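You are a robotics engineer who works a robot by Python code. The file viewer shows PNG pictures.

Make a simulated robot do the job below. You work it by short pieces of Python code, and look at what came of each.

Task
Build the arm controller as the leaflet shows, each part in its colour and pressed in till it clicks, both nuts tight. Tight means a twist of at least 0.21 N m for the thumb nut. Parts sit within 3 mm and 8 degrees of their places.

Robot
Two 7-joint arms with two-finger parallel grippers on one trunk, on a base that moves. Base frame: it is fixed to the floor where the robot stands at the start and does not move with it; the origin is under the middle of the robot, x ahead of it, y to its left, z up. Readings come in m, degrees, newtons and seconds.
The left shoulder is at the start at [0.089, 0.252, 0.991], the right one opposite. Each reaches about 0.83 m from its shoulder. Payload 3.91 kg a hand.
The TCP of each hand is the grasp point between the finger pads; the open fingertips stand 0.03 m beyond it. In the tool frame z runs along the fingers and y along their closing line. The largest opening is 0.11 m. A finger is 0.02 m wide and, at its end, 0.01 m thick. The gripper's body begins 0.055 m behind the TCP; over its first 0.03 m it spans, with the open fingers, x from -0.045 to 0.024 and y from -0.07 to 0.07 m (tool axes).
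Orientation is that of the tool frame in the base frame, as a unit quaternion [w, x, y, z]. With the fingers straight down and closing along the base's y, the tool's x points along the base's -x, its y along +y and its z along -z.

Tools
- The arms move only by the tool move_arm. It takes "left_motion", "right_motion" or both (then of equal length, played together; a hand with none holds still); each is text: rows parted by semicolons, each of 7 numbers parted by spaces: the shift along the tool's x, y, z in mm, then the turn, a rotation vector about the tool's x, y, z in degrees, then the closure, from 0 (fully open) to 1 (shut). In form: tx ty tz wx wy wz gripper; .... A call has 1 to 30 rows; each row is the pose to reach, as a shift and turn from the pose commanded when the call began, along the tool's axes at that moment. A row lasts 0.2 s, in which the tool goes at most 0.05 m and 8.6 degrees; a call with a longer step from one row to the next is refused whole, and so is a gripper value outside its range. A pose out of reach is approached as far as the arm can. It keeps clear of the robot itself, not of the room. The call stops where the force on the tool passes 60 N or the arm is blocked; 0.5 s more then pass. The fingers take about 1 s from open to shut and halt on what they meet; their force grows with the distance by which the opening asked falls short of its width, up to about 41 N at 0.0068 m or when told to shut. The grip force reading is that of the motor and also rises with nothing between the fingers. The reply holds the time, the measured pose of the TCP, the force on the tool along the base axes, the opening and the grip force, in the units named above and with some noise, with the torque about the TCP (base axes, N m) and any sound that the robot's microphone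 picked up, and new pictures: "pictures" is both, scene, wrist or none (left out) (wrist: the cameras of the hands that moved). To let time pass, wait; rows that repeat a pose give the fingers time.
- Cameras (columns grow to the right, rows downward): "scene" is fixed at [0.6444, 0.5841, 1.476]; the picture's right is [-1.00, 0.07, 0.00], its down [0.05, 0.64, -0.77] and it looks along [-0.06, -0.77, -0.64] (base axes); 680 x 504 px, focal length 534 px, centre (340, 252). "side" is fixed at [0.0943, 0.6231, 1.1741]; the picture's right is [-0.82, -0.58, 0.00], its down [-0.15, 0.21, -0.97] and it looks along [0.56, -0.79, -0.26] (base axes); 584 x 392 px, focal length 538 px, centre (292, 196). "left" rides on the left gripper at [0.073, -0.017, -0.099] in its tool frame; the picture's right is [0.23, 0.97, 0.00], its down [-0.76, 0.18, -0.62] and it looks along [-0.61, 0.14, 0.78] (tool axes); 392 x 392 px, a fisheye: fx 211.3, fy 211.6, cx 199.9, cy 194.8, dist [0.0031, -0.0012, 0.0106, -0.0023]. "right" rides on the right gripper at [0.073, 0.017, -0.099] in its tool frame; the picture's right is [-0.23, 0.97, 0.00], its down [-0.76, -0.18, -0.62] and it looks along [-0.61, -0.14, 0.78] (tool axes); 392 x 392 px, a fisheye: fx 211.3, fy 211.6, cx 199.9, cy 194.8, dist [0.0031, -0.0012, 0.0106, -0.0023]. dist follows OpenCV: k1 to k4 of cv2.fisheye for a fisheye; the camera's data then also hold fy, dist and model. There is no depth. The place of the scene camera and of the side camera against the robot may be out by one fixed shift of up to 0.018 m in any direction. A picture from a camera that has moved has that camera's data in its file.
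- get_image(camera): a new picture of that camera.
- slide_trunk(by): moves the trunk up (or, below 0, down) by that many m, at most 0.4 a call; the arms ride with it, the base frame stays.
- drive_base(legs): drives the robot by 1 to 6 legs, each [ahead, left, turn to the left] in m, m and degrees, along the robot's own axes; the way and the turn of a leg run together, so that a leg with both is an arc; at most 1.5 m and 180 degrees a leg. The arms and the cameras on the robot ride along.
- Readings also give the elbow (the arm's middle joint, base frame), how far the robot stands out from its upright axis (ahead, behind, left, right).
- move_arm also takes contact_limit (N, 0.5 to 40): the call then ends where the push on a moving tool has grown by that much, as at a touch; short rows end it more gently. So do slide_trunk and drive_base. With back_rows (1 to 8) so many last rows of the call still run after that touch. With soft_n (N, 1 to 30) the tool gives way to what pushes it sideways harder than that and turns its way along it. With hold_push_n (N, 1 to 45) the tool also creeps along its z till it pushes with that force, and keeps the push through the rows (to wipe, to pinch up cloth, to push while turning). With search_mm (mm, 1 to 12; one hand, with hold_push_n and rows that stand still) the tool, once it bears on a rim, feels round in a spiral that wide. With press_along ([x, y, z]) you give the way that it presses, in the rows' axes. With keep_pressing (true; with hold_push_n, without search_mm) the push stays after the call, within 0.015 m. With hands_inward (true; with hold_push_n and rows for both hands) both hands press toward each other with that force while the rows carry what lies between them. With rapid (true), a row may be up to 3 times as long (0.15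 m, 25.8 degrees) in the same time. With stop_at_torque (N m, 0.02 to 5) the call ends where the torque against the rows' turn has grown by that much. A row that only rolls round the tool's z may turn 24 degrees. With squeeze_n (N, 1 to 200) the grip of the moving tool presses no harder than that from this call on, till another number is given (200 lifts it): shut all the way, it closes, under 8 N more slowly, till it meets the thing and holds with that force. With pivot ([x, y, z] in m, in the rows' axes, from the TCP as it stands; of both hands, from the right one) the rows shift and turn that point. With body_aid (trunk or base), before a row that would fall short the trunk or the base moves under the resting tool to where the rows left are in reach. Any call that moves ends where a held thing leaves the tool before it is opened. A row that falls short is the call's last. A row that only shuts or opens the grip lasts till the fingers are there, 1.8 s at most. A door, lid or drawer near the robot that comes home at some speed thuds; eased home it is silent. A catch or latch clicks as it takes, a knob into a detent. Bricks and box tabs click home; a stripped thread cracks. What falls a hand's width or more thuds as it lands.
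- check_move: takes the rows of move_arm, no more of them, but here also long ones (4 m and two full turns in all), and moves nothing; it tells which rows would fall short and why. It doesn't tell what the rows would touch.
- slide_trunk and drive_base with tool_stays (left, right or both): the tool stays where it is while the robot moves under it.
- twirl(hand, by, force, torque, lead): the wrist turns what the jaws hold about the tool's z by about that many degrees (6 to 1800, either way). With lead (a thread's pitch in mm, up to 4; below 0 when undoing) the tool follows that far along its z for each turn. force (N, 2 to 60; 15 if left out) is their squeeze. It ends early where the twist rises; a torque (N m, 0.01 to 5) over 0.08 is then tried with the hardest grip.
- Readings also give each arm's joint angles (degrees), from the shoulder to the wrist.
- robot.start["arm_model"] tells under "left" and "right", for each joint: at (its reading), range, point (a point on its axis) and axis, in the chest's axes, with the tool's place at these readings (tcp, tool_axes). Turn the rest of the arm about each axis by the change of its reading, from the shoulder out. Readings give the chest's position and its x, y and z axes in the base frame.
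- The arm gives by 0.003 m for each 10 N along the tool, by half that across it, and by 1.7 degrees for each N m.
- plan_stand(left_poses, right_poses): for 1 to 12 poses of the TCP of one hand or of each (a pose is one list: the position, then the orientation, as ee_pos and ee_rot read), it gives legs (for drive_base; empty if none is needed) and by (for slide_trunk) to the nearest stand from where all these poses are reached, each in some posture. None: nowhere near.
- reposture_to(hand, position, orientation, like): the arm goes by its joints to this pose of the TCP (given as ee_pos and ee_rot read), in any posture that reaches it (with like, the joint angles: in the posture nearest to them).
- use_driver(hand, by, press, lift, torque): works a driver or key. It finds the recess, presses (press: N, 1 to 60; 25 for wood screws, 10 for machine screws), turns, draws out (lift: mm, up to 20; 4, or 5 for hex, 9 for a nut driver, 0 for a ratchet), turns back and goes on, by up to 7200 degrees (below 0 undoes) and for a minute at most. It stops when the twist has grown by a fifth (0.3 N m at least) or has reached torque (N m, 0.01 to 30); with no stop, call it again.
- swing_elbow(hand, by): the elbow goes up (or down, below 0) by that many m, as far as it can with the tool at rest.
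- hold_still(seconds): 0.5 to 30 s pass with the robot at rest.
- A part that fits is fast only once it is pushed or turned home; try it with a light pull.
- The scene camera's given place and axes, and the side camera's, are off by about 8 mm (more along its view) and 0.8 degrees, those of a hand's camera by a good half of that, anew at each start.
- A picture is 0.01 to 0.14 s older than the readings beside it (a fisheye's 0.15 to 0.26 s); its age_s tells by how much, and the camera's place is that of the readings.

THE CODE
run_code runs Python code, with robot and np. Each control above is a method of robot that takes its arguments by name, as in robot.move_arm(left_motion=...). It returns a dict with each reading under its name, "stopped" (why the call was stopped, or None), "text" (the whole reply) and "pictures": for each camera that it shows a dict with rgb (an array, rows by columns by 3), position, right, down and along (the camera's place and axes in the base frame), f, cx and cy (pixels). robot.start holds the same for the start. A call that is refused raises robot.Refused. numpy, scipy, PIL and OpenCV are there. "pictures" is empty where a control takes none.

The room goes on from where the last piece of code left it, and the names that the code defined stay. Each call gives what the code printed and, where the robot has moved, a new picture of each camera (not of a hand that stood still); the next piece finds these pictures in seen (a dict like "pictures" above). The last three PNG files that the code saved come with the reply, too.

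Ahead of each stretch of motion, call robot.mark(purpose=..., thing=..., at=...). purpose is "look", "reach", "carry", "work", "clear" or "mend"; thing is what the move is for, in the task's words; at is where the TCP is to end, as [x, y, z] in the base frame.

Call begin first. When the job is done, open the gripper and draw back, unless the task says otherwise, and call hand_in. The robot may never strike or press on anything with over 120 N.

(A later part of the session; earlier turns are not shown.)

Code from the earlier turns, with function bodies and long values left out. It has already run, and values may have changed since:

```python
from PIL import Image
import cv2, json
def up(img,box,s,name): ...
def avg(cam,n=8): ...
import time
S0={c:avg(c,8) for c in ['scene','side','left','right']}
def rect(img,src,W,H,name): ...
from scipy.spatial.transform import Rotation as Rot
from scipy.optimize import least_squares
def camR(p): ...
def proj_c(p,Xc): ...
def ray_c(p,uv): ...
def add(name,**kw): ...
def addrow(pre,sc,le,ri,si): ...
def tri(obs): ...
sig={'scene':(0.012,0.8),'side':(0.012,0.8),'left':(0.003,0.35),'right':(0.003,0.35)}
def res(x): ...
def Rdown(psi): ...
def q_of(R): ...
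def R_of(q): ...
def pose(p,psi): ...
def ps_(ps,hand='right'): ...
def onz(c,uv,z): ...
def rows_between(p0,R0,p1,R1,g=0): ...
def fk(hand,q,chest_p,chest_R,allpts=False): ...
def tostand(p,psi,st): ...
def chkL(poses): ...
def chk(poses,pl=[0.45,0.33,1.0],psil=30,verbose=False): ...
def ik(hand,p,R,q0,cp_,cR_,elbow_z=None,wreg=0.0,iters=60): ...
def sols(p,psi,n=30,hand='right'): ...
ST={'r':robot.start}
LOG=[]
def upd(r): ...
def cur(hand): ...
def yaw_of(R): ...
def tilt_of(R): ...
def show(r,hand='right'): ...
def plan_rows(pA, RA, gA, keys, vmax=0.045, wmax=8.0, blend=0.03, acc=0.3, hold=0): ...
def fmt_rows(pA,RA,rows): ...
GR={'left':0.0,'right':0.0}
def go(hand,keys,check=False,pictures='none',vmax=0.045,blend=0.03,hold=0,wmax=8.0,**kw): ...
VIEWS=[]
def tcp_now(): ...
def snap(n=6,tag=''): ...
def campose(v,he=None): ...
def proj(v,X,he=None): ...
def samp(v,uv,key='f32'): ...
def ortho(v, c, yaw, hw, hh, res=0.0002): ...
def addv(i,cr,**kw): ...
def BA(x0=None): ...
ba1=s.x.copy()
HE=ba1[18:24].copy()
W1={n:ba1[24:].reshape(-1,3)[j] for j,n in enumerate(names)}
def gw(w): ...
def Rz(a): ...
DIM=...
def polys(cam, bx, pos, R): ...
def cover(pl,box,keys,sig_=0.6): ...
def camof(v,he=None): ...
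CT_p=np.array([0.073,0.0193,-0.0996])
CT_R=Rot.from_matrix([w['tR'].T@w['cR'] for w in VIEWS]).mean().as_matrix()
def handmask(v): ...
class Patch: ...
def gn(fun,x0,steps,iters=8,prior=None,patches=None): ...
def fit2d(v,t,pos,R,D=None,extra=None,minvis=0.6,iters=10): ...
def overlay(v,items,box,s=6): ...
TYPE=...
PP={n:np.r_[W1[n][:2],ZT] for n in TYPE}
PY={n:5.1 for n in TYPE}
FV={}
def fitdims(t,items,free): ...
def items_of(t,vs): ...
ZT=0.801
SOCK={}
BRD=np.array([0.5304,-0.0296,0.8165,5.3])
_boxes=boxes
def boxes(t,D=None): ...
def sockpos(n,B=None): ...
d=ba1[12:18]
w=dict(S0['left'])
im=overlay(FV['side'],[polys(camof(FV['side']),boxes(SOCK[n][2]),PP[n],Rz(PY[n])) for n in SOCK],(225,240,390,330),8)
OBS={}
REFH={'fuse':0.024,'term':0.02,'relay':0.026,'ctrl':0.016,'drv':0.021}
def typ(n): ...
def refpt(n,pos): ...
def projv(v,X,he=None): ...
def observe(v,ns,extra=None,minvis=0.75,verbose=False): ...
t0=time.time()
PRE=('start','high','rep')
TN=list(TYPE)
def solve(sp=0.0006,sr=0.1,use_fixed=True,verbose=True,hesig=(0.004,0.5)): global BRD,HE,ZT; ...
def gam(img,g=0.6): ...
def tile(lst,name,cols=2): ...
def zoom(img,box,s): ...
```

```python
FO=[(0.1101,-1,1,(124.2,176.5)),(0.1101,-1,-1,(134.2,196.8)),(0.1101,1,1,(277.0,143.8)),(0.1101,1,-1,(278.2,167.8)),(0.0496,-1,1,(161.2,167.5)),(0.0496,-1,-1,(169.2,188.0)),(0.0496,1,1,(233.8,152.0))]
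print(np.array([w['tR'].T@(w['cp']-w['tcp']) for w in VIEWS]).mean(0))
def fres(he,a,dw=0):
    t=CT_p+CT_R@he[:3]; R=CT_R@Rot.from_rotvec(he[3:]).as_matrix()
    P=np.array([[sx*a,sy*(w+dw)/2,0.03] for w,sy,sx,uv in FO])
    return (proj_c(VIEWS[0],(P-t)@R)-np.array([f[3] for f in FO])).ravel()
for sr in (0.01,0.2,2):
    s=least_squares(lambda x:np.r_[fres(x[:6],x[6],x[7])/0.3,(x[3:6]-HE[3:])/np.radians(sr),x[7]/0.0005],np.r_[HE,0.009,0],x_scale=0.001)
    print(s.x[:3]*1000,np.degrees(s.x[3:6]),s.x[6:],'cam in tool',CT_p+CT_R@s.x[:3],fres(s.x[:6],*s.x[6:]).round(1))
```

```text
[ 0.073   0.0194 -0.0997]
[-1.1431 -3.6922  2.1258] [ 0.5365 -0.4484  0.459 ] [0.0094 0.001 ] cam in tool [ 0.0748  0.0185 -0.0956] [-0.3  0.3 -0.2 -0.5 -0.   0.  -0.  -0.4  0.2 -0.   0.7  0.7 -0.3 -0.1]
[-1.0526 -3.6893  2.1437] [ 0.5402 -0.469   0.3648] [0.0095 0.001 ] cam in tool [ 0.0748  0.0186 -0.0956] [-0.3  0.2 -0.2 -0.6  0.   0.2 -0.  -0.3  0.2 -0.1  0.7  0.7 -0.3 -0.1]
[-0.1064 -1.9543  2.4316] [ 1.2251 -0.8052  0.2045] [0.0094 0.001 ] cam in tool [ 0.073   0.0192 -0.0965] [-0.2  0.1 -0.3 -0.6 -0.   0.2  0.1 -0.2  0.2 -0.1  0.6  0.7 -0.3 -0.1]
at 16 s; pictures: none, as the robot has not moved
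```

```python
import inspect
CT_p=np.array([0.073,0.0194,-0.0997])
def solve(sp=0.0006,sr=0.1,use_fixed=True,verbose=True,hesig=(0.004,0.5),last=99):
    global HE,BRD,ZT
    vs=[v for v in VIEWS if any(k[0]==v['tag'] for k in OBS)]; fv=[c for c in FV] if use_fixed else []
    nT=len(TN)
    ob={v['tag']:[(k[1],uv) for k,uv in OBS.items() if k[0]==v['tag']] for v in vs+[FV[c] for c in fv]}
    xyp=np.array([PP[n][:2] for n in TN])
    def un(x):
        return x[:6],x[6:10],x[10],x[11:14],x[14:14+2*nT].reshape(-1,2),x[14+2*nT:].reshape(-1,6)
    def res(x,detail=False):
        he,B,zt,bs,xy,dp=un(x); r=[he[:3]/hesig[0],he[3:]/np.radians(hesig[1]),bs/np.array([0.003,0.003,0.005]),fres(he,0.0095,0.001)/0.5]; det={}
        B=np.r_[B[:3],np.degrees(B[3])]
        pos={n:refpt(n,np.r_[xy[i],zt]) for i,n in enumerate(TN)}; pos.update({n:refpt(n,sockpos(n,B)) for n in SOCK})
        r.append(((xy-xyp)/0.02).ravel())
        for i,v in enumerate(vs+[FV[c] for c in fv]):
            if 'fixedcam' in v:
                c=v['tag']; t=S0[c]['position']+dp[i,:3]; R=Rot.from_rotvec(dp[i,3:]).as_matrix()@camR(S0[c])
                r+=[dp[i,:3]/(sig[c][0]*1.3),dp[i,3:]/np.radians(sig[c][1]*1.3)]; sg=0.25
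            else:
                t,R=campose(v,he); t=t+dp[i,:3]; R=Rot.from_rotvec(dp[i,3:]).as_matrix()@R
                if v['tag'] in PRE: Q=Rot.from_rotvec([0,0,bs[2]]).as_matrix(); t=Q@t+[bs[0],bs[1],0]; R=Q@R
                r+=[dp[i,:3]/sp,dp[i,3:]/np.radians(sr)]; sg=0.25
            X=np.array([pos[n] for n,uv in ob[v['tag']]]); e=proj_c(v,(X-t)@R)-np.array([uv for n,uv in ob[v['tag']]])
            det[v['tag']]=(e,t,R); e=e/sg; nn=np.linalg.norm(e,axis=1,keepdims=True); r.append((e/(1+(nn/2.5)**2)**0.35).ravel())
        return det if detail else np.concatenate(r)
    x0=np.r_[HE,BRD[:3],np.radians(BRD[3]),ZT,0,0,0,xyp.ravel(),np.zeros(6*(len(vs)+len(fv)))]
    for i,c in enumerate(fv):
        t,R=FV[c]['fixedcam']; j=14+2*nT+6*(len(vs)+i); x0[j:j+3]=t-S0[c]['position']; x0[j+3:j+6]=Rot.from_matrix(R@camR(S0[c]).T).as_rotvec()
    s=least_squares(res,x0,x_scale=0.001,max_nfev=12)
    he,B,zt,bs,xy,dp=un(s.x); det=res(s.x,True); cov=np.linalg.inv(s.jac.T@s.jac); sd=np.sqrt(np.diag(cov))
    HE=he.copy(); BRD=np.r_[B[:3],np.degrees(B[3])]; ZT=zt
    for i,n in enumerate(TN): PP[n]=np.r_[xy[i],zt]
    for n in SOCK: PP[n]=sockpos(n); PY[n]=BRD[3]
    for i,v in enumerate(vs+[FV[c] for c in fv]):
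        e,t,R=det[v['tag']]
        if 'fixedcam' in v: v['fixedcam']=(t,R)
        else:
            t0_,R0_=campose(v); v['dpose']=np.r_[t-t0_,Rot.from_matrix(R@R0_.T).as_rotvec()]
        if verbose and (last==99 or len(vs)-last<=i<len(vs)): print('%-10s n=%d rms %.2f'%(v['tag'],len(e),np.sqrt(np.mean(e**2))),(dp[i,:3]*1000).round(1),np.degrees(dp[i,3:]).round(2),[(n,ee.round(1).tolist()) for (n,_),ee in zip(ob[v['tag']],e) if np.abs(ee).max()>0.8])
    print('HE',(HE[:3]*1000).round(2),np.degrees(HE[3:]).round(3),'sd',(sd[:3]*1000).round(2),np.degrees(sd[3:6]).round(2)); print('BRD',BRD,'sd',(sd[6:9]*1000).round(2),'ZT %.4f'%ZT,'baseshift',bs)
solve(verbose=False)
for v in VIEWS: v.pop('hm',None)
for t in ['fuse','term','relay','ctrl','drv']:
    fitdims(t,items_of(t,VIEWS[2:5]),[k for k in DIM[t] if k not in('ft',)])
def reobs():
    for v in VIEWS: observe(v,v.get('ns',list(TYPE)+list(SOCK)))
    observe(FV['scene'],[n for n in list(TYPE)+list(SOCK) if n not in('D3',)]); observe(FV['left'],list(SOCK)); observe(FV['side'],list(SOCK)+['ctrl','red1','rel1','fuseY1','term3','fuseY2'])
OBS.clear(); reobs(); solve()
print({n:PP[n][:2].round(4).tolist() for n in TN})
v=VIEWS[4]
Image.fromarray(overlay(v,[polys(camof(v),boxes(TYPE[n]),PP[n],Rz(PY[n])) for n in TYPE],(20,20,260,250),6)).save('a.png')
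```

```text
HE [-1.2  -3.79  2.27] [ 0.524 -0.455  0.411] sd [0.39 0.32 0.46] [0.11 0.14 0.13]
BRD [ 0.5279 -0.0345  0.817   5.1253] sd [1.04 0.7  0.8 ] ZT 0.8003 baseshift [ 0.0018  0.0017 -0.0016]
fuse {'px': 27.6, 'py': 12.2, 'ph': 8.7, 'bx': 28.2, 'by': 8.7, 'cx': 29.8, 'cy': 10.4, 'ch': 1.8, 'H': 29.7} [8.7 7.8 6.8 5.9 6.7 6.7 5.2 8.1 8.4 7.4 8.5]
term {'px': 29.8, 'py': 14.9, 'ph': 9.5, 'bx': 29.7, 'by': 14.0, 'H': 26.2} [5.9 6.  6.7 6.2 6.3 5.9 7.8 6.3 8.1 8.4 8.5]
relay {'px': 23.5, 'py': 17.0, 'ph': 9.6, 'bx': 24.6, 'by': 24.9, 'H': 34.3} [5.5 4.7 7.  7.3]
ctrl {'px': 47.2, 'py': 18.9, 'ph': 10.1, 'bx': 51.0, 'by': 25.1, 'H': 20.4, 'cx': 20.0, 'cy': 15.4, 'ch': 3.3} [7.  6.2 6.6 7.3 7.5]
drv {'px': 22.0, 'py': 28.4, 'ph': 8.6, 'bx': 21.1, 'by': 29.4, 'bh': 4.2, 'sx': 19.7, 'sy': 21.6, 'fz': 22.5, 'ft': 1.6, 'H': 30.7} [7.8 5.4 6.1 7.4 5.9 5.  7.2 6.6 8.  8.2 7.2]
start      n=24 rms 0.18 [ 0.3  0.3 -0.4] [-0.06 -0.03  0.06] []
high       n=28 rms 0.22 [-0.3 -0.1  0.7] [ 0.24  0.08 -0.19] []
rep        n=15 rms 0.25 [ 0.  -0.  -0.2] [-0.08 -0.01  0.09] [('fuseB', [0.7, 0.9])]
hoverA     n=18 rms 0.26 [ 0.7  0.5 -1.4] [-0.02 -0.04  0.05] [('M0', [0.2, 1.1])]
pre_red1   n=7 rms 0.09 [-0.7 -0.6  1.1] [-0.08  0.01 -0.03] []
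scene      n=28 rms 0.26 [ -7.  -16.   -2.3] [0.49 0.85 0.75] [('red2', [-0.0, 1.2]), ('M0', [-0.9, -0.0])]
side       n=21 rms 0.17 [-11.4   3.6  -0.3] [ 0.06 -0.15  0.13] []
left       n=9 rms 0.37 [-2.5  2.3 10.6] [0.24 0.3  0.19] []
HE [-0.88 -3.71  2.29] [ 0.556 -0.565  0.327] sd [0.38 0.31 0.46] [0.11 0.13 0.13]
BRD [ 0.5277 -0.035   0.817   5.1254] sd [1.03 0.67 0.78] ZT 0.8004 baseshift [ 0.0021  0.0022 -0.0016]
{'fuseB': [0.4859, -0.3307], 'fuseY1': [0.5659, -0.3839], 'fuseY2': [0.7894, -0.3639], 'fuseO': [0.7206, -0.43], 'term1': [0.709, -0.3105], 'term2': [0.4914, -0.3905], 'term3': [0.7147, -0.3701], 'term4': [0.5717, -0.4437], 'rel1': [0.7842, -0.3046], 'rel2': [0.6459, -0.4367], 'ctrl': [0.6344, -0.317], 'red1': [0.5603, -0.324], 'red2': [0.7954, -0.4243], 'pur1': [0.6402, -0.3769], 'pur2': [0.497, -0.4508]}
at 16 s; pictures: a.png
```

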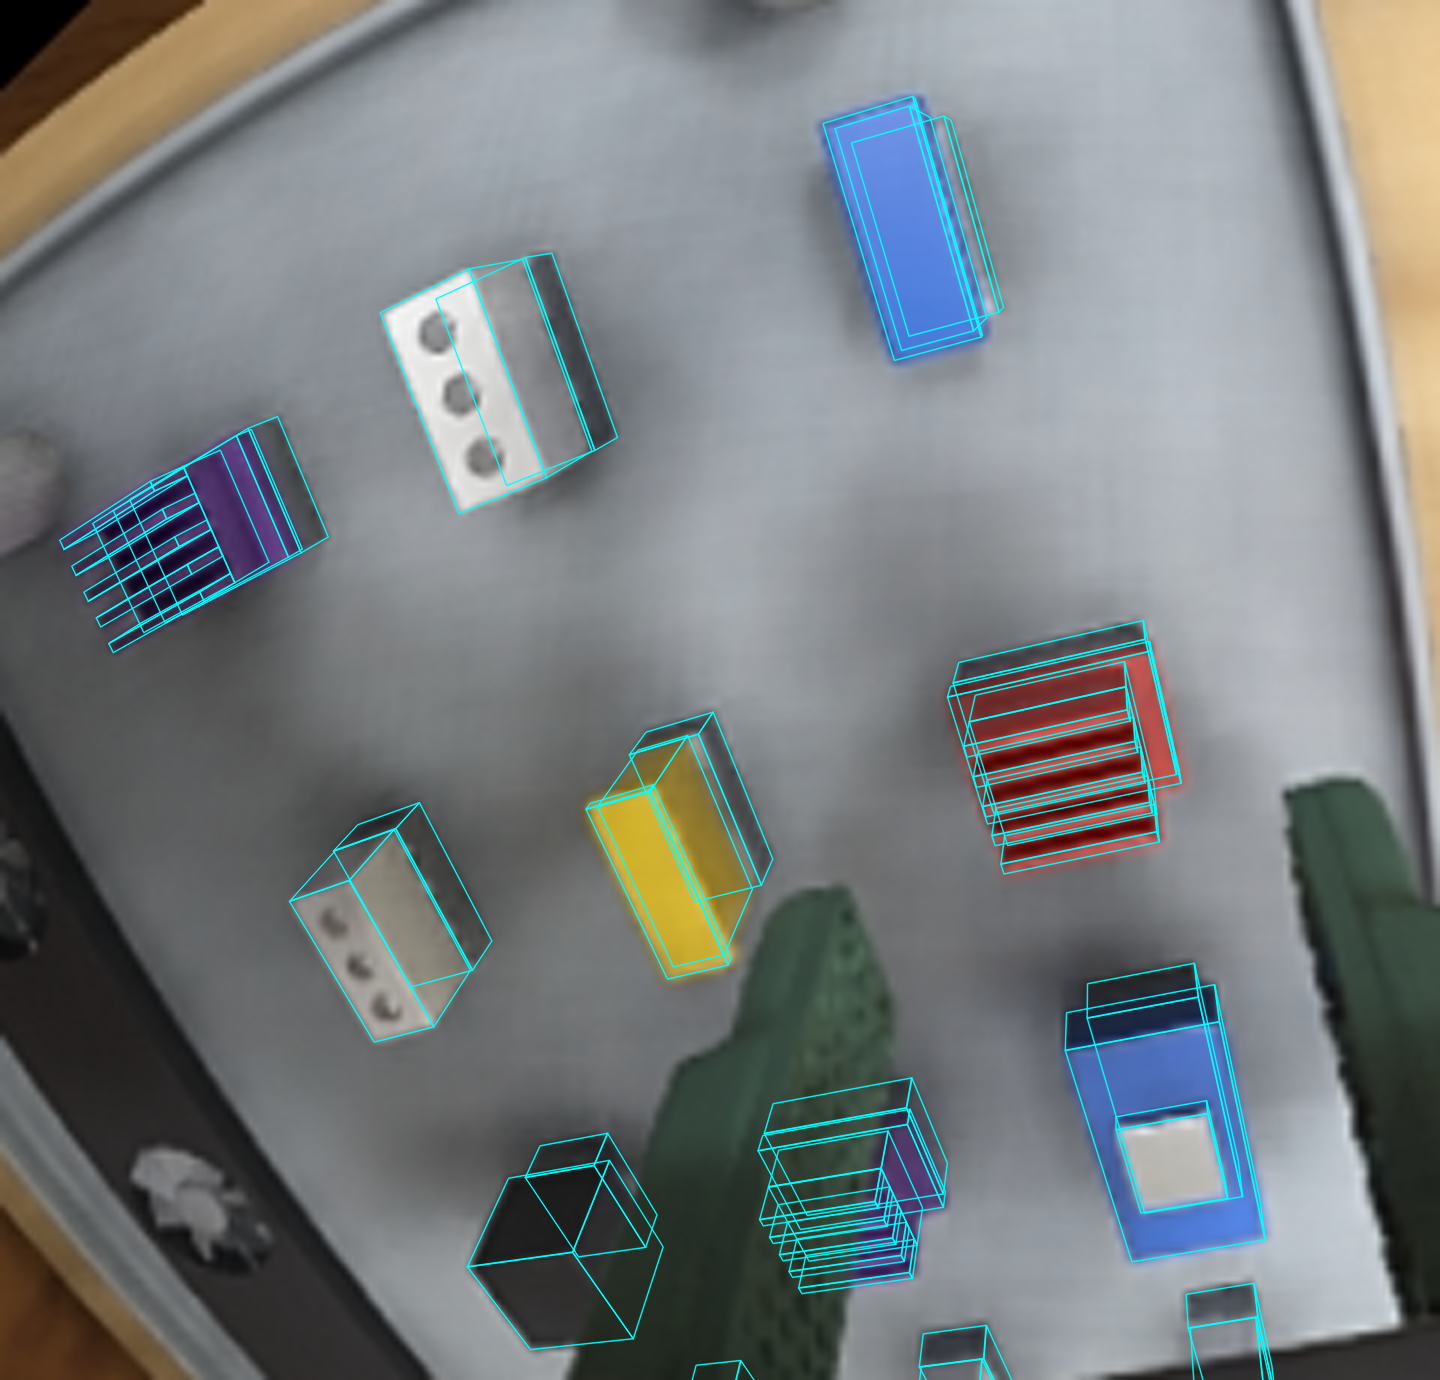

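```python
def tool_true(v):
    _,t,R=camof(v); Rt=R@(CT_R@Rot.from_rotvec(HE[3:]).as_matrix()).T
    return t-Rt@(CT_p+CT_R@HE[:3]),Rt
def tool_rep(v):
    Rt=v['cR']@CT_R.T; return v['cp']-Rt@CT_p,Rt
def gov(v,keys,check=False,vmax=0.045,blend=0.03,hold=0,wmax=8.0,tail=(),**kw):
    # move relative to the tool pose measured by picture v (the hand has not moved since)
    pA,RA=tool_true(v)
    rows=plan_rows(pA,RA,GR['right'],keys,vmax=vmax,blend=blend,hold=hold,wmax=wmax)
    for g in tail: rows.append((rows[-1][0],rows[-1][1],g))
    txt=fmt_rows(pA,RA,rows)
    if check: return len(rows),robot.check_move(right_motion=txt)['text']
    r=robot.move_arm(right_motion=txt,pictures='none',**kw); GR['right']=rows[-1][2]; upd(r); LOG.append(r); return r
def pr(p,R,l=''): print(l,np.round(p,4),'yaw %.2f'%yaw_of(R),'tilt',tilt_of(R).round(2))
v=VIEWS[4]; pr(*tool_true(v),'true'); pr(*tool_rep(v),'rep')
GZ={'drv':0.0448}
n='red1'; tgt=PP[n]+[0,0,GZ['drv']]
robot.mark(purpose='reach',thing='red driver',at=[float(a) for a in tgt])
r=gov(v,[(tgt,Rdown(5.1),gw(0.04))],vmax=0.02,tail=(1,)); show(r)
v=snap(6,'g_red1'); pr(*tool_true(v),'true'); pr(*tool_rep(v),'rep')
Image.fromarray(overlay(v,[polys(camof(v),boxes(TYPE[n]),PP[n],Rz(PY[n])) for n in TYPE],(110,80,290,240),7)).save('a.png')
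```

```text
true [ 0.5633 -0.3219  0.8856] yaw 5.22 tilt [-0.34 -0.34]
rep [ 0.564  -0.3211  0.8844] yaw 5.25 tilt [-0.33 -0.26]
t 17.5 stop None p [ 0.5609 -0.324   0.8436] yaw 5.16 tilt [0.1  0.23] F [0.6, 0.1, 0.6] M [0.01, 0.02, 0.02] w 0.0291 gf 40.6
   q [103.9, 71.9, -80.6, 118.9, 82.5, -86.6, 45.6] elb [0.3444, -0.5443, 1.053] chest [0.1612, 0.0042, 1.0992]
   >> right joints allow a turn about the tool's z of: [120.0, -210.0]
   >> stops so far: 1
true [ 0.5623 -0.3259  0.8448] yaw 5.23 tilt [0.17 0.32]
rep [ 0.5623 -0.3259  0.8448] yaw 5.23 tilt [0.17 0.32]
at 18 s; pictures: scene, right, side, a.png
```

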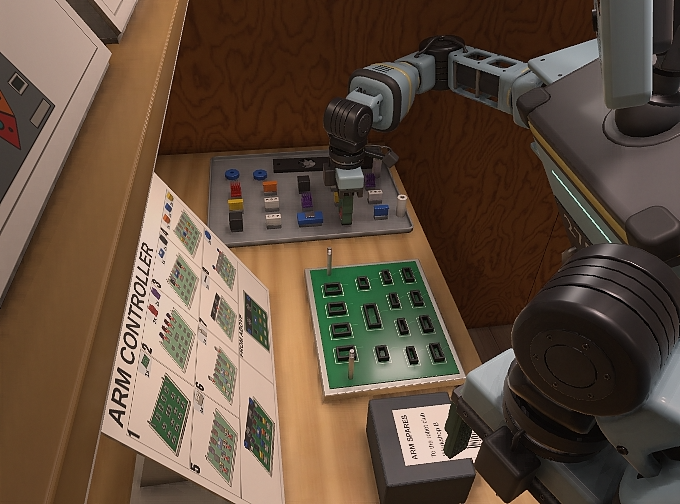

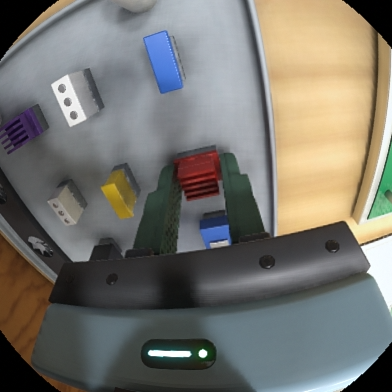

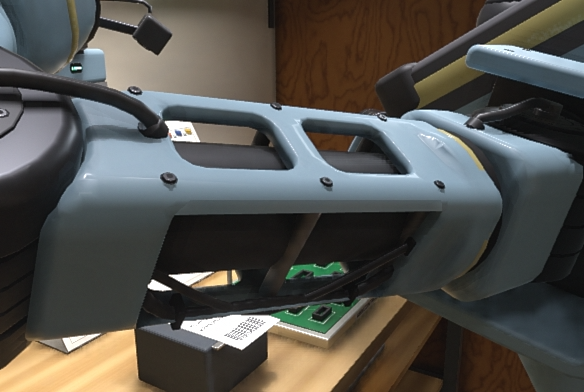

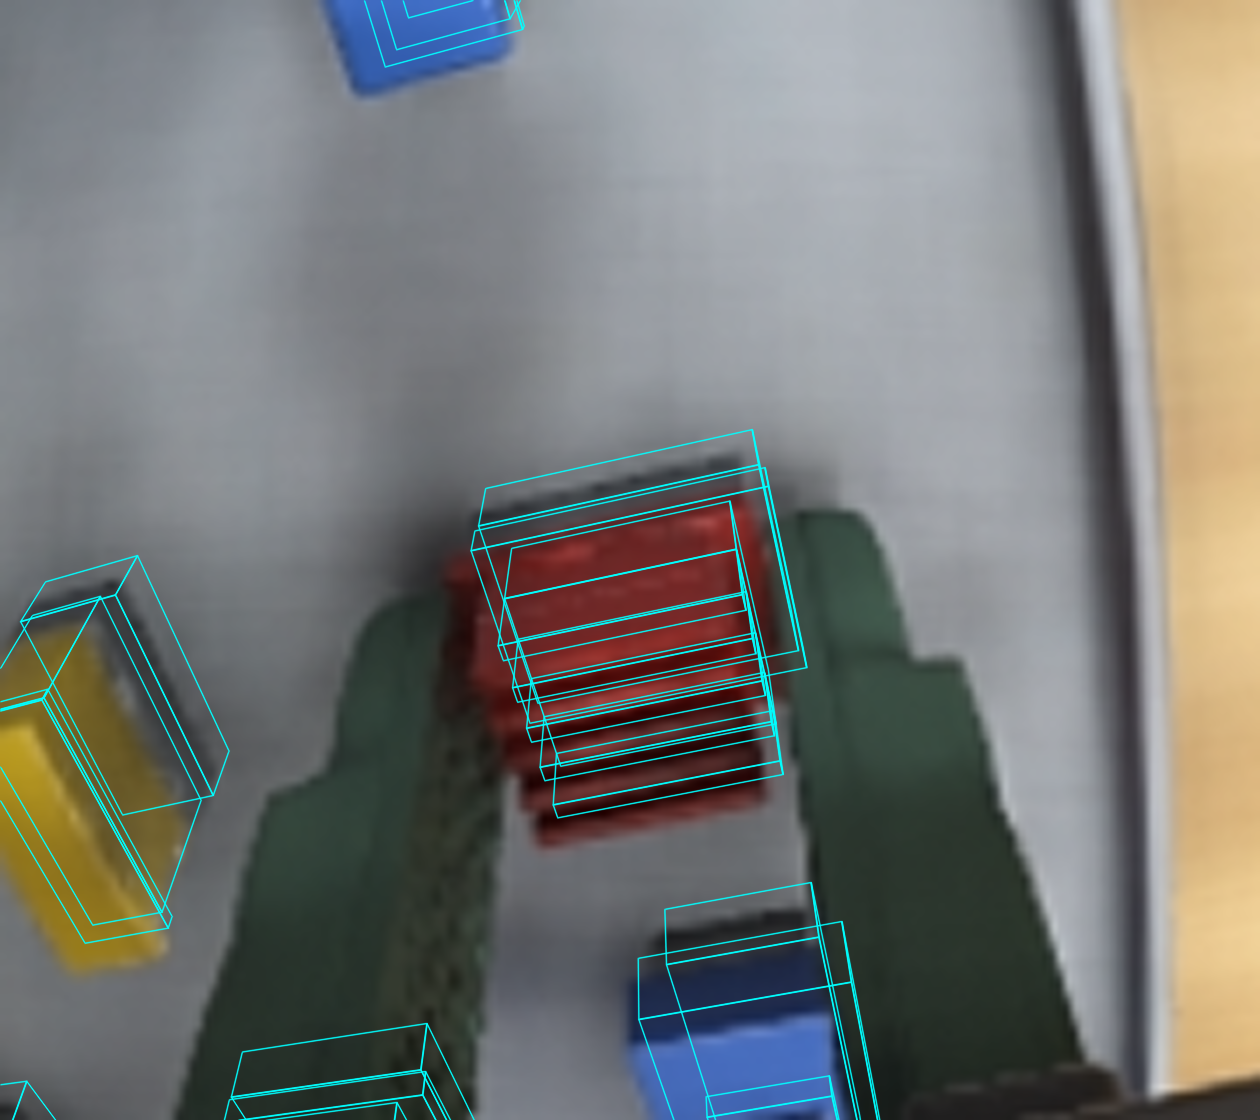

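```python
def register(v,ns,extra=None,minvis=0.6,sp=0.001,sr=0.12,verbose=True,store=True,rounds=2,init=None):
    # pose of this one view from the known things it shows
    v['dpose']=np.zeros(6) if init is None else np.array(init,float); t0_,R0_=campose(v); 
    for rd in range(rounds+1):
        ob=[]
        if rd==0:
            # coarse: common picture shift by search
            cam=camof(v); cost={}
            Ps=[]
            for n in ns:
                pl=polys(cam,boxes(typ(n)),PP[n],Rz(PY[n])); P=Patch(v,pl,margin=6,extra=extra)
                if P.ok and P.vis>minvis: Ps.append((P.vis*len(P.I),n,P,pl))
            Ps=sorted(Ps,key=lambda a:-a[0])[:4]
            best=min(((sum(np.sum(P.res([(k,q+[dx,dy]) for k,q in pl])**2) for _,n,P,pl in Ps),dx,dy) for dx in(-4,-2,0,2,4) for dy in(-4,-2,0,2,4)))
            ob=[(n,projv(v,refpt(n,PP[n]))[0]+best[1:]) for _,n,P,pl in Ps]; sg=1.0
        else:
            sg=0.25
            for n in ns:
                f=fit2d(v,typ(n),PP[n],Rz(PY[n]),minvis=minvis,extra=extra)
                if f and np.abs(f[0]).max()<5: ob.append((n,projv(v,refpt(n,PP[n]))[0]+f[0]))
        X=np.array([refpt(n,PP[n]) for n,_ in ob]); U=np.array([u for _,u in ob])
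        ef=lambda d:proj_c(v,(X-t0_-d[:3])@(Rot.from_rotvec(d[3:]).as_matrix()@R0_))-U
        s=least_squares(lambda d:np.r_[ef(d).ravel()/sg,d[:3]/sp,d[3:]/np.radians(sr)],v['dpose'],x_scale=0.001,loss='soft_l1',f_scale=2)
        v['dpose']=s.x
    e=ef(s.x)
    if store:
        for k in [k for k in OBS if k[0]==v['tag']]: del OBS[k]
        for (n,u),ee in zip(ob,e):
            if np.abs(ee).max()<1.5: OBS[(v['tag'],n)]=u
        v['ns']=list(ns); v['extra']=extra
    if verbose: print('reg',v['tag'],'d',(s.x[:3]*1000).round(1),np.degrees(s.x[3:]).round(2),' '.join('%s(%.1f,%.1f)'%(n,*ee) for (n,_),ee in zip(ob,e)))
register(v,[n for n in TYPE if n!='red1']); pr(*tool_true(v),'true')
print(fit2d(v,'drv',PP['red1'],Rz(5.1),minvis=0.3))
def fingerpolys(v):
    p,R=tool_true(v); w=v['width']/2+0.0005; out=[]
    for sg in(1,-1):
        P=np.array([[0.0095,sg*w,0.03],[-0.0095,sg*w,0.03],[-0.0095,sg*w,-0.02],[0.0095,sg*w,-0.02]])
        out.append((0,projv(v,P@R.T+p)))
    return out
im=cv2.resize(gam(v['f32'],0.6)[130:220,150:250],None,fx=12,fy=12,interpolation=cv2.INTER_CUBIC)
v2=dict(v); v2['rgb']=gam(v['f32'],0.6)
tile([im,overlay(v2,[polys(camof(v),boxes('drv'),PP['red1'],Rz(5.1)),fingerpolys(v)],(150,130,250,220),12)],'a.png')
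rs=robot.get_image(camera='scene'); up(rs['pictures']['scene']['rgb'],(320,180,375,235),14,'b.png')
```

```text
reg g_red1 d [-0.6  1.6 -3. ] [ 0.02  0.07 -0.13] fuseB(0.1,0.2) fuseY1(-0.1,-0.2) term2(0.1,-0.1) term4(0.0,-0.0) pur2(-0.2,0.1)
true [ 0.5615 -0.3244  0.8416] yaw 5.10 tilt [0.1  0.33]
(array([-0.4658,  0.1127]), np.float64(7.97041878516158), np.float64(0.862245311735912))
at 18 s; pictures: b.png
```

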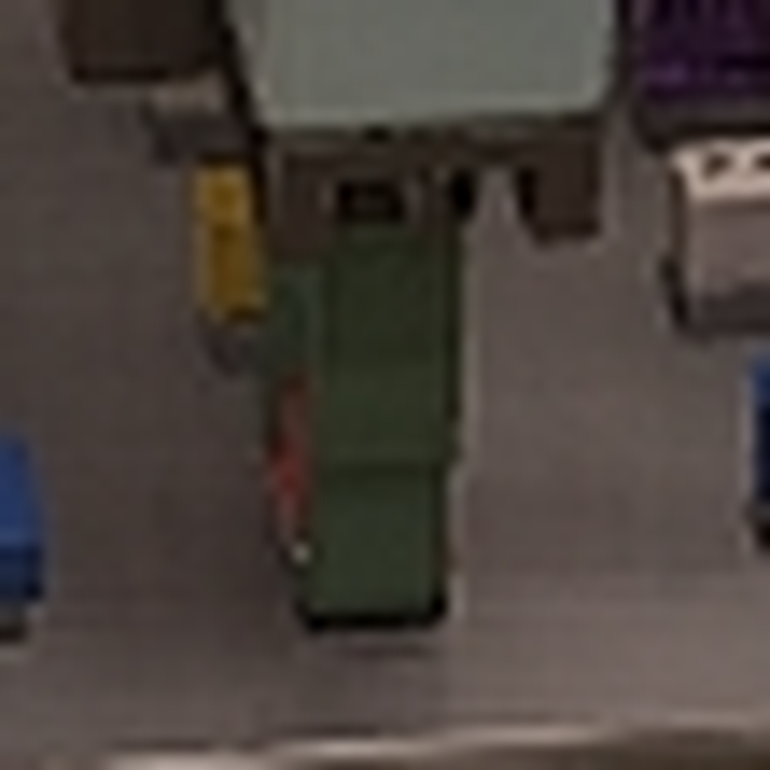

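```python
Image.fromarray(im).save('a.png')
Image.fromarray(overlay(v2,[polys(camof(v),boxes('drv'),PP['red1'],Rz(5.1)),fingerpolys(v)],(150,130,250,220),12)).save('b.png')
Image.fromarray(overlay(v2,[polys(camof(v),boxes(TYPE[n]),PP[n],Rz(PY[n])) for n in TYPE],(0,20,270,270),5)).save('c.png')
solve(sp=0.0012,sr=0.12)
for w in VIEWS: print(w['tag'],'true-ee',((tool_true(w)[0]-w['tcp'])*1000).round(1),'rep-ee',((tool_rep(w)[0]-w['tcp'])*1000).round(1))
r=ST['r']; cp=np.array(r['chest position']); cR=np.array(r['chest axes']).T
for r in LOG[-2:]:
    print(fk('right',r['right_joint angles'],np.array(r['chest position']),np.array(r['chest axes']).T)[0],r['right_ee_pos'],r['chest position'],r['chest axes'])
```

```text
start      n=24 rms 0.17 [ 0.5  0.4 -0.7] [-0.08 -0.03  0.06] []
high       n=28 rms 0.20 [-0.3 -0.3  0.9] [ 0.25  0.12 -0.21] []
rep        n=15 rms 0.24 [ 0.2  0.  -0.2] [-0.09 -0.03  0.11] [('fuseB', [0.7, 0.8])]
hoverA     n=18 rms 0.25 [ 1.   0.1 -1.3] [-0.06 -0.07  0.05] [('M0', [0.2, 1.2])]
pre_red1   n=7 rms 0.09 [-0.6 -1.3  2.3] [-0.04 -0.02  0.02] []
g_red1     n=5 rms 0.09 [-0.4  1.  -2. ] [ 0.02  0.05 -0.06] []
scene      n=28 rms 0.26 [ -5.9 -17.2  -1.9] [0.47 0.88 0.71] [('red2', [-0.0, 1.1]), ('M0', [-0.9, -0.0])]
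side       n=21 rms 0.17 [-10.9   2.7   0.1] [ 0.03 -0.16  0.13] []
left       n=9 rms 0.37 [-2.3  1.8 11.1] [0.19 0.26 0.17] []
HE [-0.99 -3.89  2.27] [ 0.485 -0.525  0.357] sd [0.4  0.33 0.46] [0.12 0.14 0.13]
BRD [ 0.5281 -0.036   0.8179  5.1313] sd [1.14 0.83 0.87] ZT 0.8016 baseshift [ 0.0024  0.0012 -0.0011]
start true-ee [ 3.4  0.6 -0.6] rep-ee [ 0.8 -0.6  0.1]
high true-ee [2.3 0.8 2.2] rep-ee [0.9 0.1 1.5]
rep true-ee [ 1.9  0.5 -1.5] rep-ee [-0.4 -0.3 -1.3]
hoverA true-ee [ 0.3  0.6 -1.6] rep-ee [-0.8  0.6 -0.4]
pre_red1 true-ee [-1.  -1.5  2.2] rep-ee [-0.4 -0.1 -0.1]
g_red1 true-ee [ 0.8 -1.  -0.9] rep-ee [ 1.4 -1.9  1.2]
[ 0.5639 -0.3206  0.8845] [0.5644, -0.321, 0.8845] [0.1604, 0.0042, 1.097] [[0.8582, 0.0598, -0.5098], [-0.0696, 0.9976, 0.0], [0.5085, 0.0355, 0.8603]]
[ 0.5613 -0.3241  0.8449] [0.5609, -0.324, 0.8436] [0.1612, 0.0042, 1.0992] [[0.8586, 0.0599, -0.5091], [-0.0696, 0.9976, 0.0], [0.5079, 0.0354, 0.8607]]
at 18 s; pictures: a.png, b.png, c.png
```

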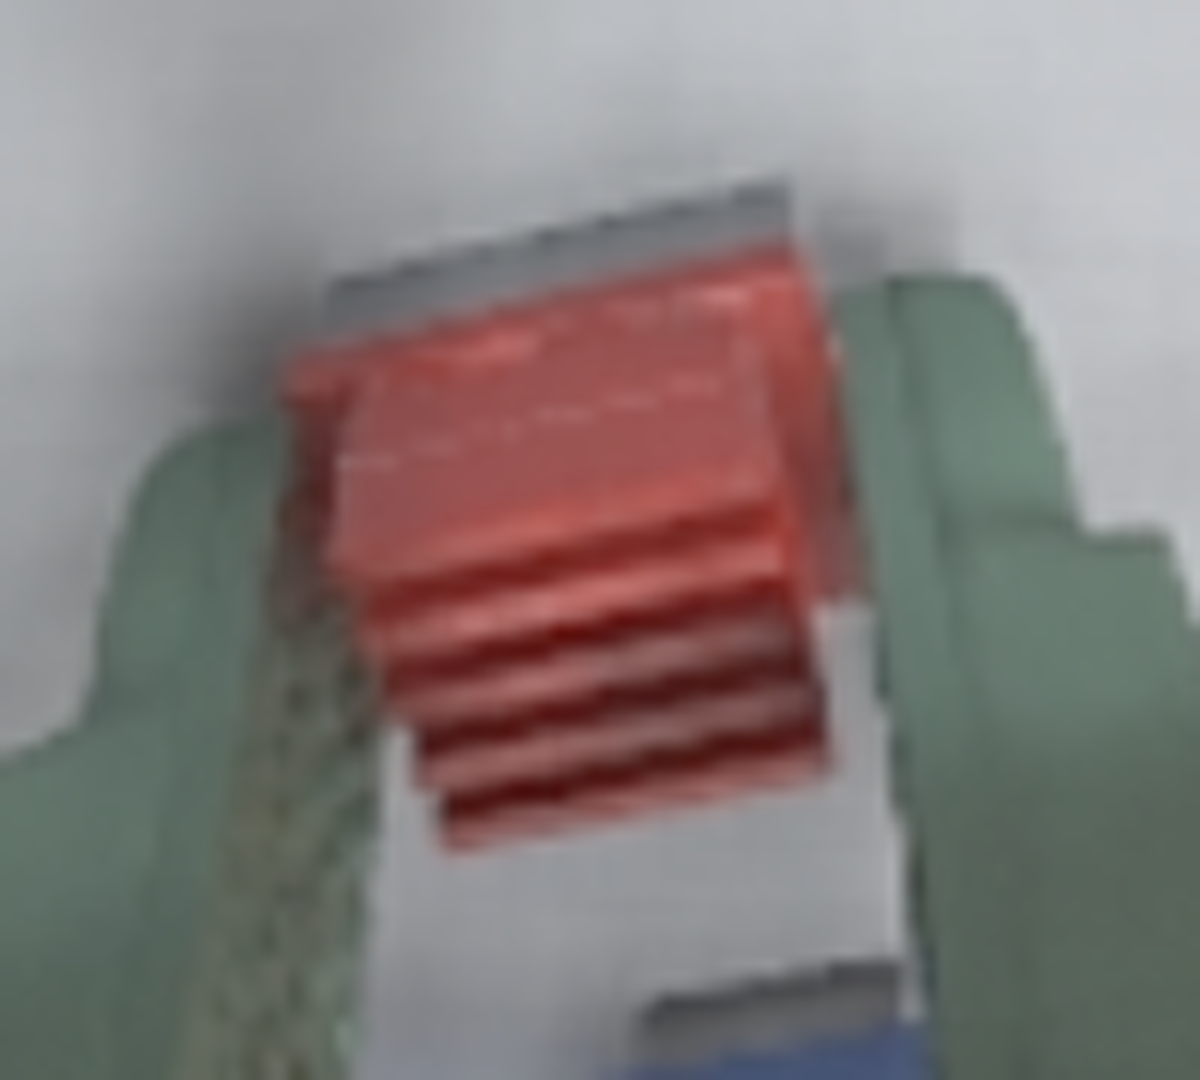

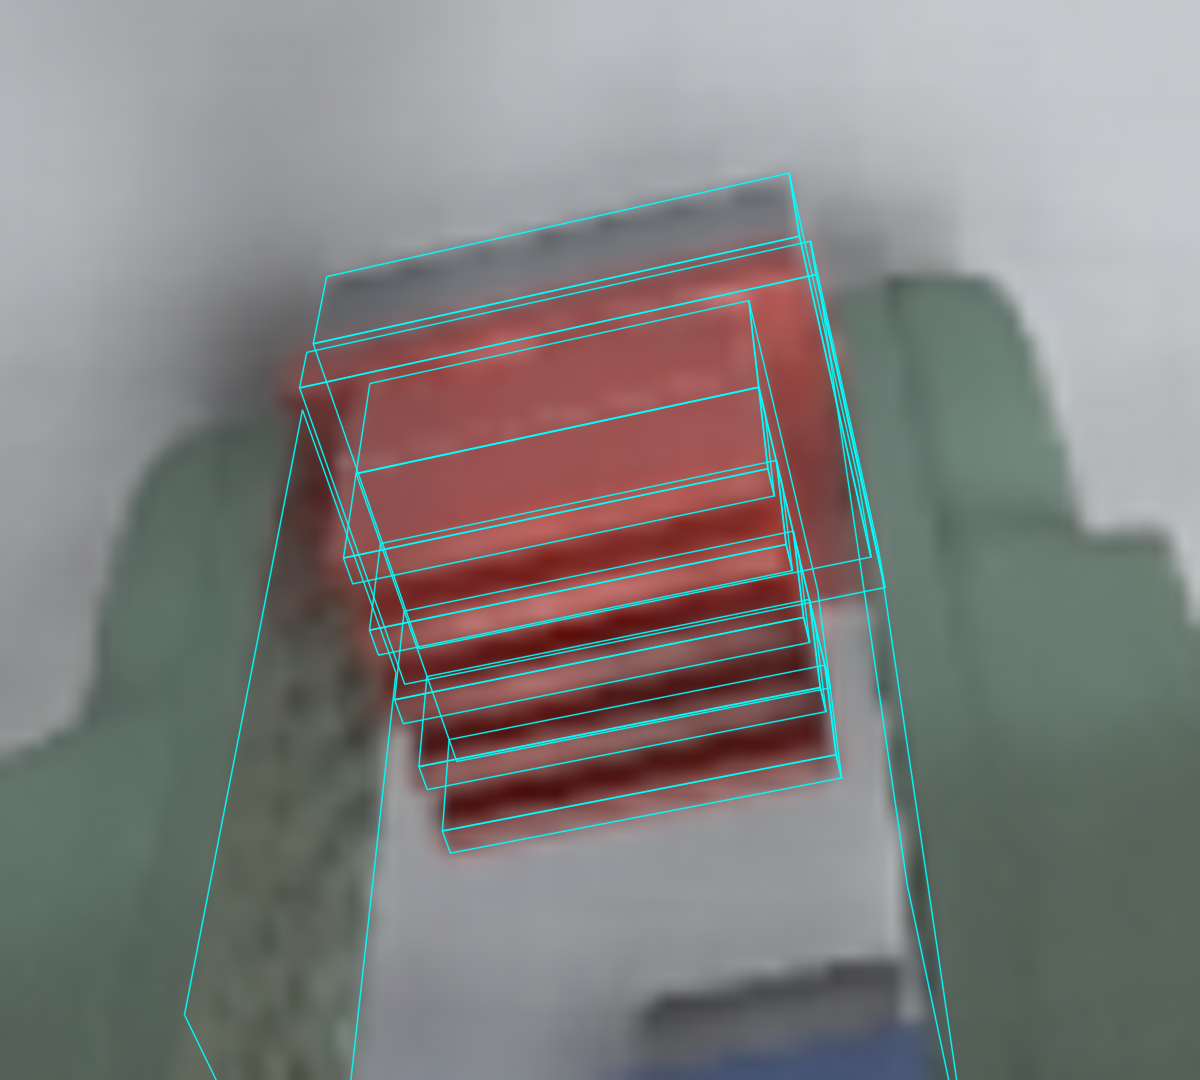

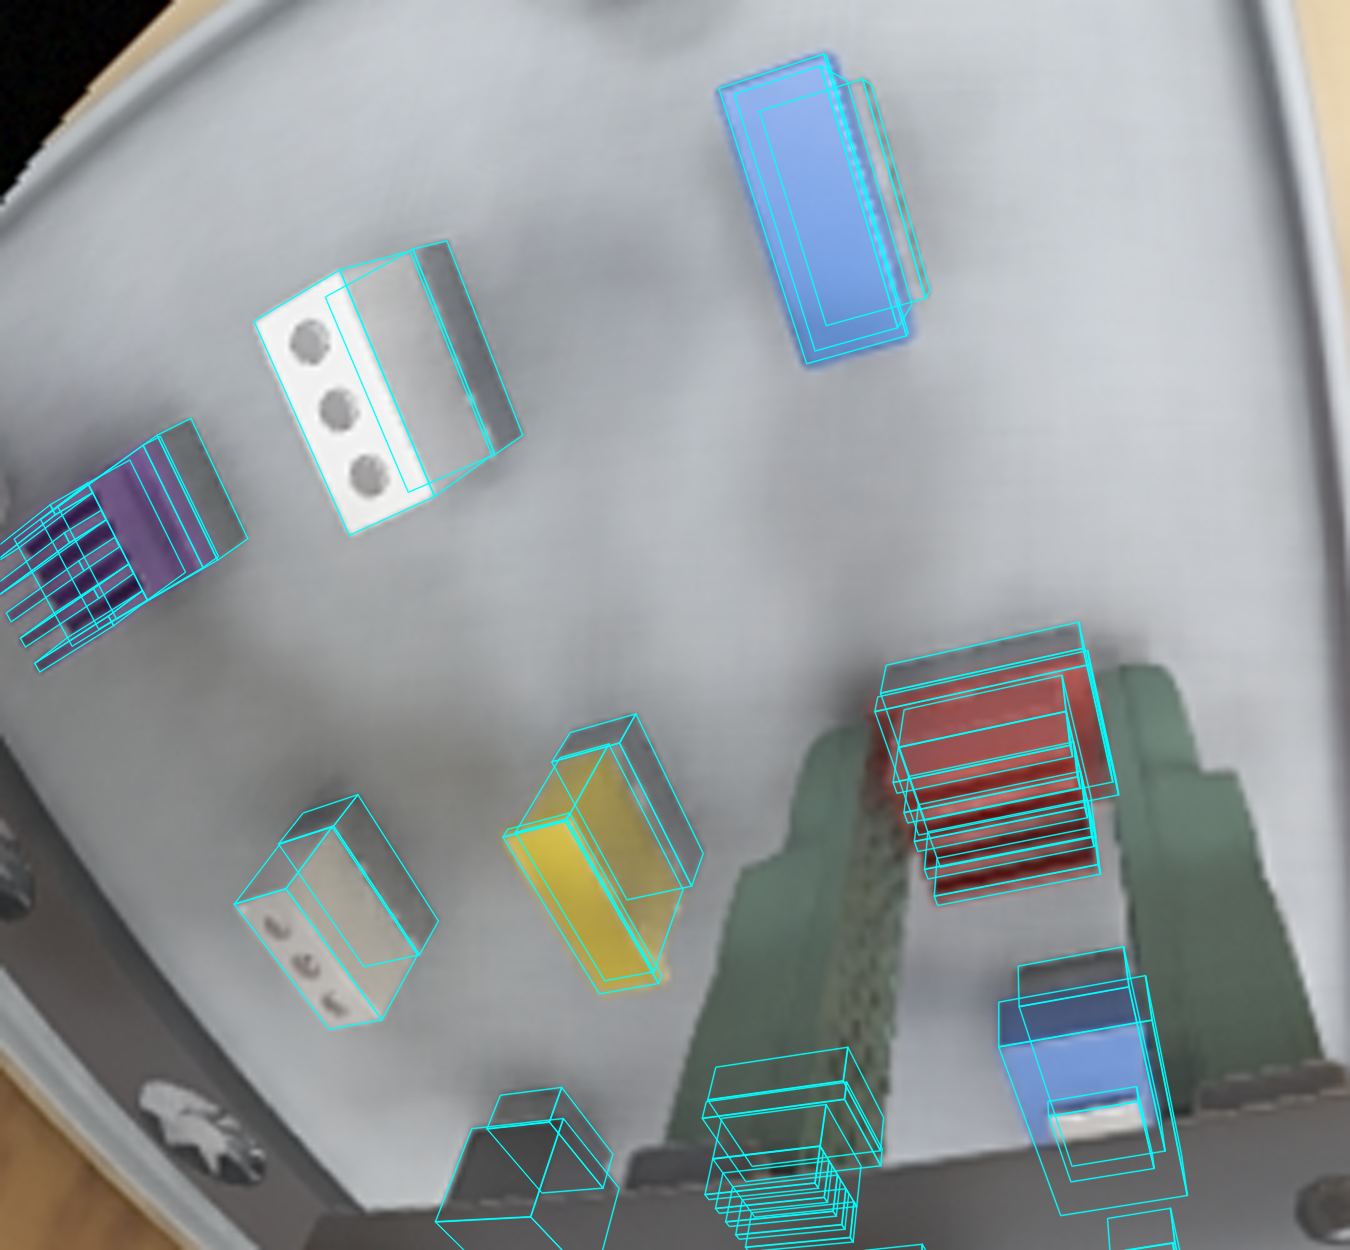

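```python
rs=robot.get_image(camera='right'); print(rs['text'],rs['taken'],rs['pictures']['right']['age_s'])
p,R=tool_true(v); tgt=PP['red1']+[0,0,0.0452]; pr(p,R); print(tgt)
robot.mark(purpose='mend',thing='red driver',at=[float(a) for a in tgt])
rows=[(p,R,gw(0.034)),(p,R,gw(0.034)),(p+(tgt-p)*0.7,Rdown(5.1),gw(0.034)),(tgt,Rdown(5.1),gw(0.034)),(tgt,Rdown(5.1),gw(0.034)),(tgt,Rdown(5.1),1)]
r=upd(robot.move_arm(right_motion=fmt_rows(p,R,rows),pictures='none')); GR['right']=1; show(r)
v=snap(6,'g2_red1'); register(v,[n for n in TYPE if n!='red1'],sp=0.0015); pr(*tool_true(v),'true'); pr(*tool_rep(v),'rep')
v2=dict(v); v2['rgb']=gam(v['f32'],0.6)
Image.fromarray(overlay(v2,[polys(camof(v),boxes('drv'),PP['red1'],Rz(5.1)),fingerpolys(v)],(150,130,250,220),8)).save('b.png')
```

```text
taken  0.195
 [ 0.5617 -0.325   0.8427] yaw 5.17 tilt [0.12 0.34]
[ 0.5605 -0.3246  0.8468]
t 19.5 stop None p [ 0.5596 -0.3237  0.8494] yaw 4.70 tilt [ 0.01 -0.34] F [-1.3, 0.5, 2.0] M [0.01, 0.06, -0.02] w 0.0211 gf 40.9
   q [104.4, 71.8, -80.3, 119.3, 82.7, -87.6, 46.5] elb [0.3458, -0.5434, 1.0558] chest [0.161, 0.0043, 1.0992]
   >> right joints allow a turn about the tool's z of: [120.0, -210.0]
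   >> stops so far: 1
reg g2_red1 d [-0.2  0.4 -0.7] [ 0.06 -0.02 -0.09] fuseB(0.1,-0.0) fuseY1(-0.1,0.1) term2(-0.1,0.1) term4(-0.0,-0.0) pur2(0.2,-0.1)
true [ 0.5608 -0.3238  0.8473] yaw 4.67 tilt [ 0.1  -0.21]
rep [ 0.561  -0.3241  0.848 ] yaw 4.76 tilt [ 0.08 -0.27]
at 20 s; pictures: scene, right, side, b.png
```

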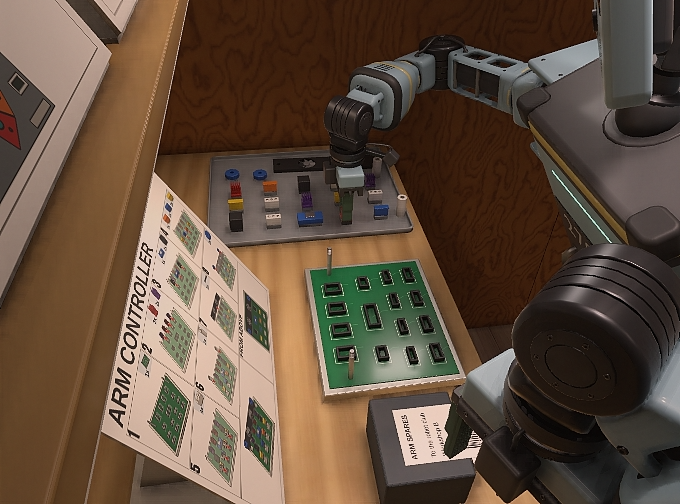

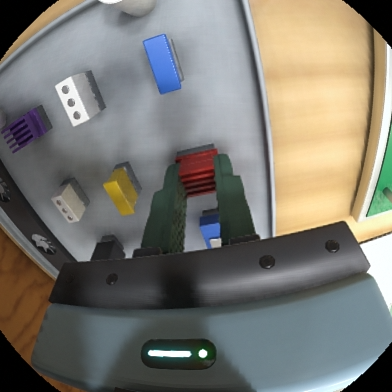

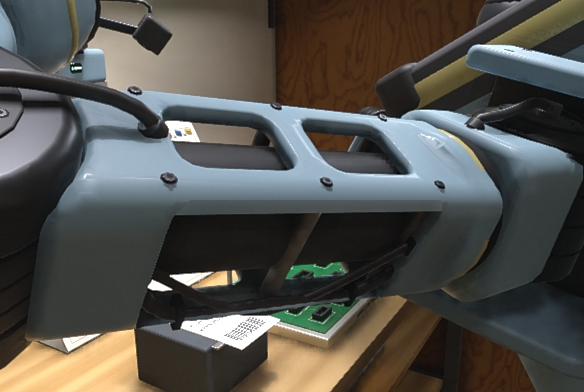

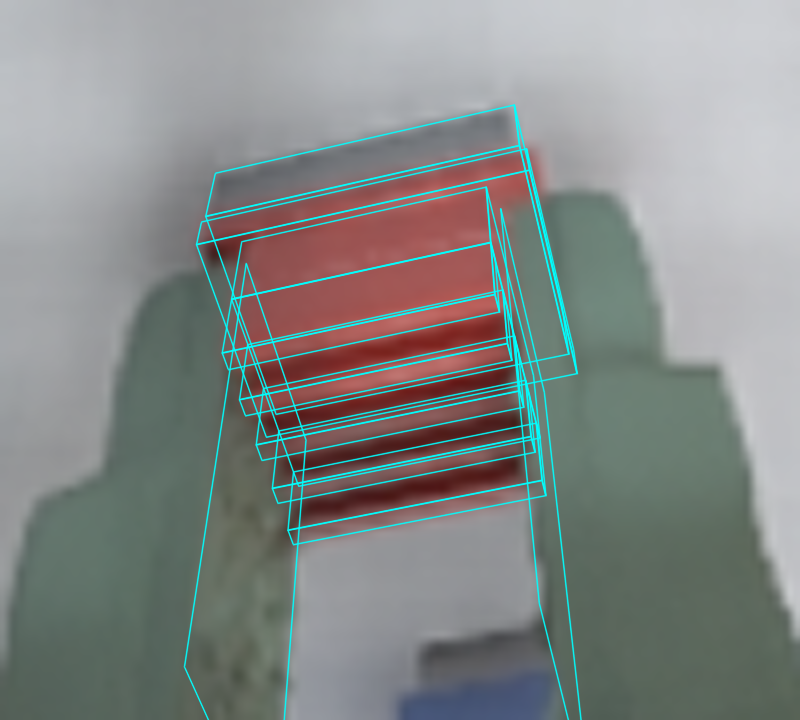

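```python
HELD={}
def note_grasp(v,n):
    p,R=tool_true(v); Rp=Rz(PY[n]); o=R.T@(PP[n]-p)
    pitch=np.degrees(np.arctan2((R.T@Rp[:,2])[0],-(R.T@Rp[:,2])[2]))
    HELD.clear(); HELD.update(n=n,t=TYPE.get(n,n),o=np.array([o[0],0,o[2]]),pitch=pitch); print('in hand',(o*1000).round(2),'pitch %.2f'%pitch)
def held_pose(p,R,H=None):
    H=H or HELD
    Rl=Rot.from_euler('y',-H['pitch'],degrees=True).as_matrix()@np.diag([-1.,1,-1])
    return p+R@H['o'],R@Rl
note_grasp(v,'red1'); p,R=tool_true(v); print(held_pose(p,R))
def plan_rows(pA,RA,gA,keys,vmax=0.045,wmax=8.0,blend=0.03,acc=0.25,hold=0,_f=plan_rows): return _f(pA,RA,gA,keys,vmax=vmax,wmax=wmax,blend=blend,acc=acc,hold=hold)
s_=PP['D2']; psi=BRD[3]+90
keys=[(p+[0,0,0.06],R,1),([0.565,-0.24,0.94],Rdown(30),1),([s_[0],-0.07,0.94],Rdown(psi-8),1),([s_[0],s_[1],0.925],Rdown(psi),1),([s_[0],s_[1],0.912],Rdown(psi),1)]
c=gov(v,keys,check=True,hold=2); print(c)
if 'every' in c[1]:
    robot.mark(purpose='carry',thing='red driver',at=[float(s_[0]),float(s_[1]),0.864])
    r=gov(v,keys,hold=2); show(r)
    v=snap(6,'h1_red1'); up(v['rgb'],(0,0,392,270),3.5,'a.png')
```

```text
in hand [ 0.4  -0.58 45.66] pitch -0.08
(array([ 0.5605, -0.324 ,  0.8016]), array([[ 0.9967, -0.0814, -0.0003],
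       [ 0.0814,  0.9967,  0.0038],
       [-0.    , -0.0038,  1.    ]]))
(18, 'every row is in reach')
t 23.2 stop None p [ 0.5881 -0.0057  0.9131] yaw 95.11 tilt [-0.08  0.08] F [0.5, 0.0, 1.0] M [-0.04, 0.03, 0.01] w 0.021 gf 40.9
   q [115.6, 19.2, -80.9, 99.4, 86.4, -98.0, -11.6] elb [0.5214, -0.3035, 1.061] chest [0.1618, 0.005, 1.0965]
   >> right joints allow a turn about the tool's z of: [180.0, -160.0]
   >> stops so far: 1
at 23 s; pictures: scene, right, side, a.png
```

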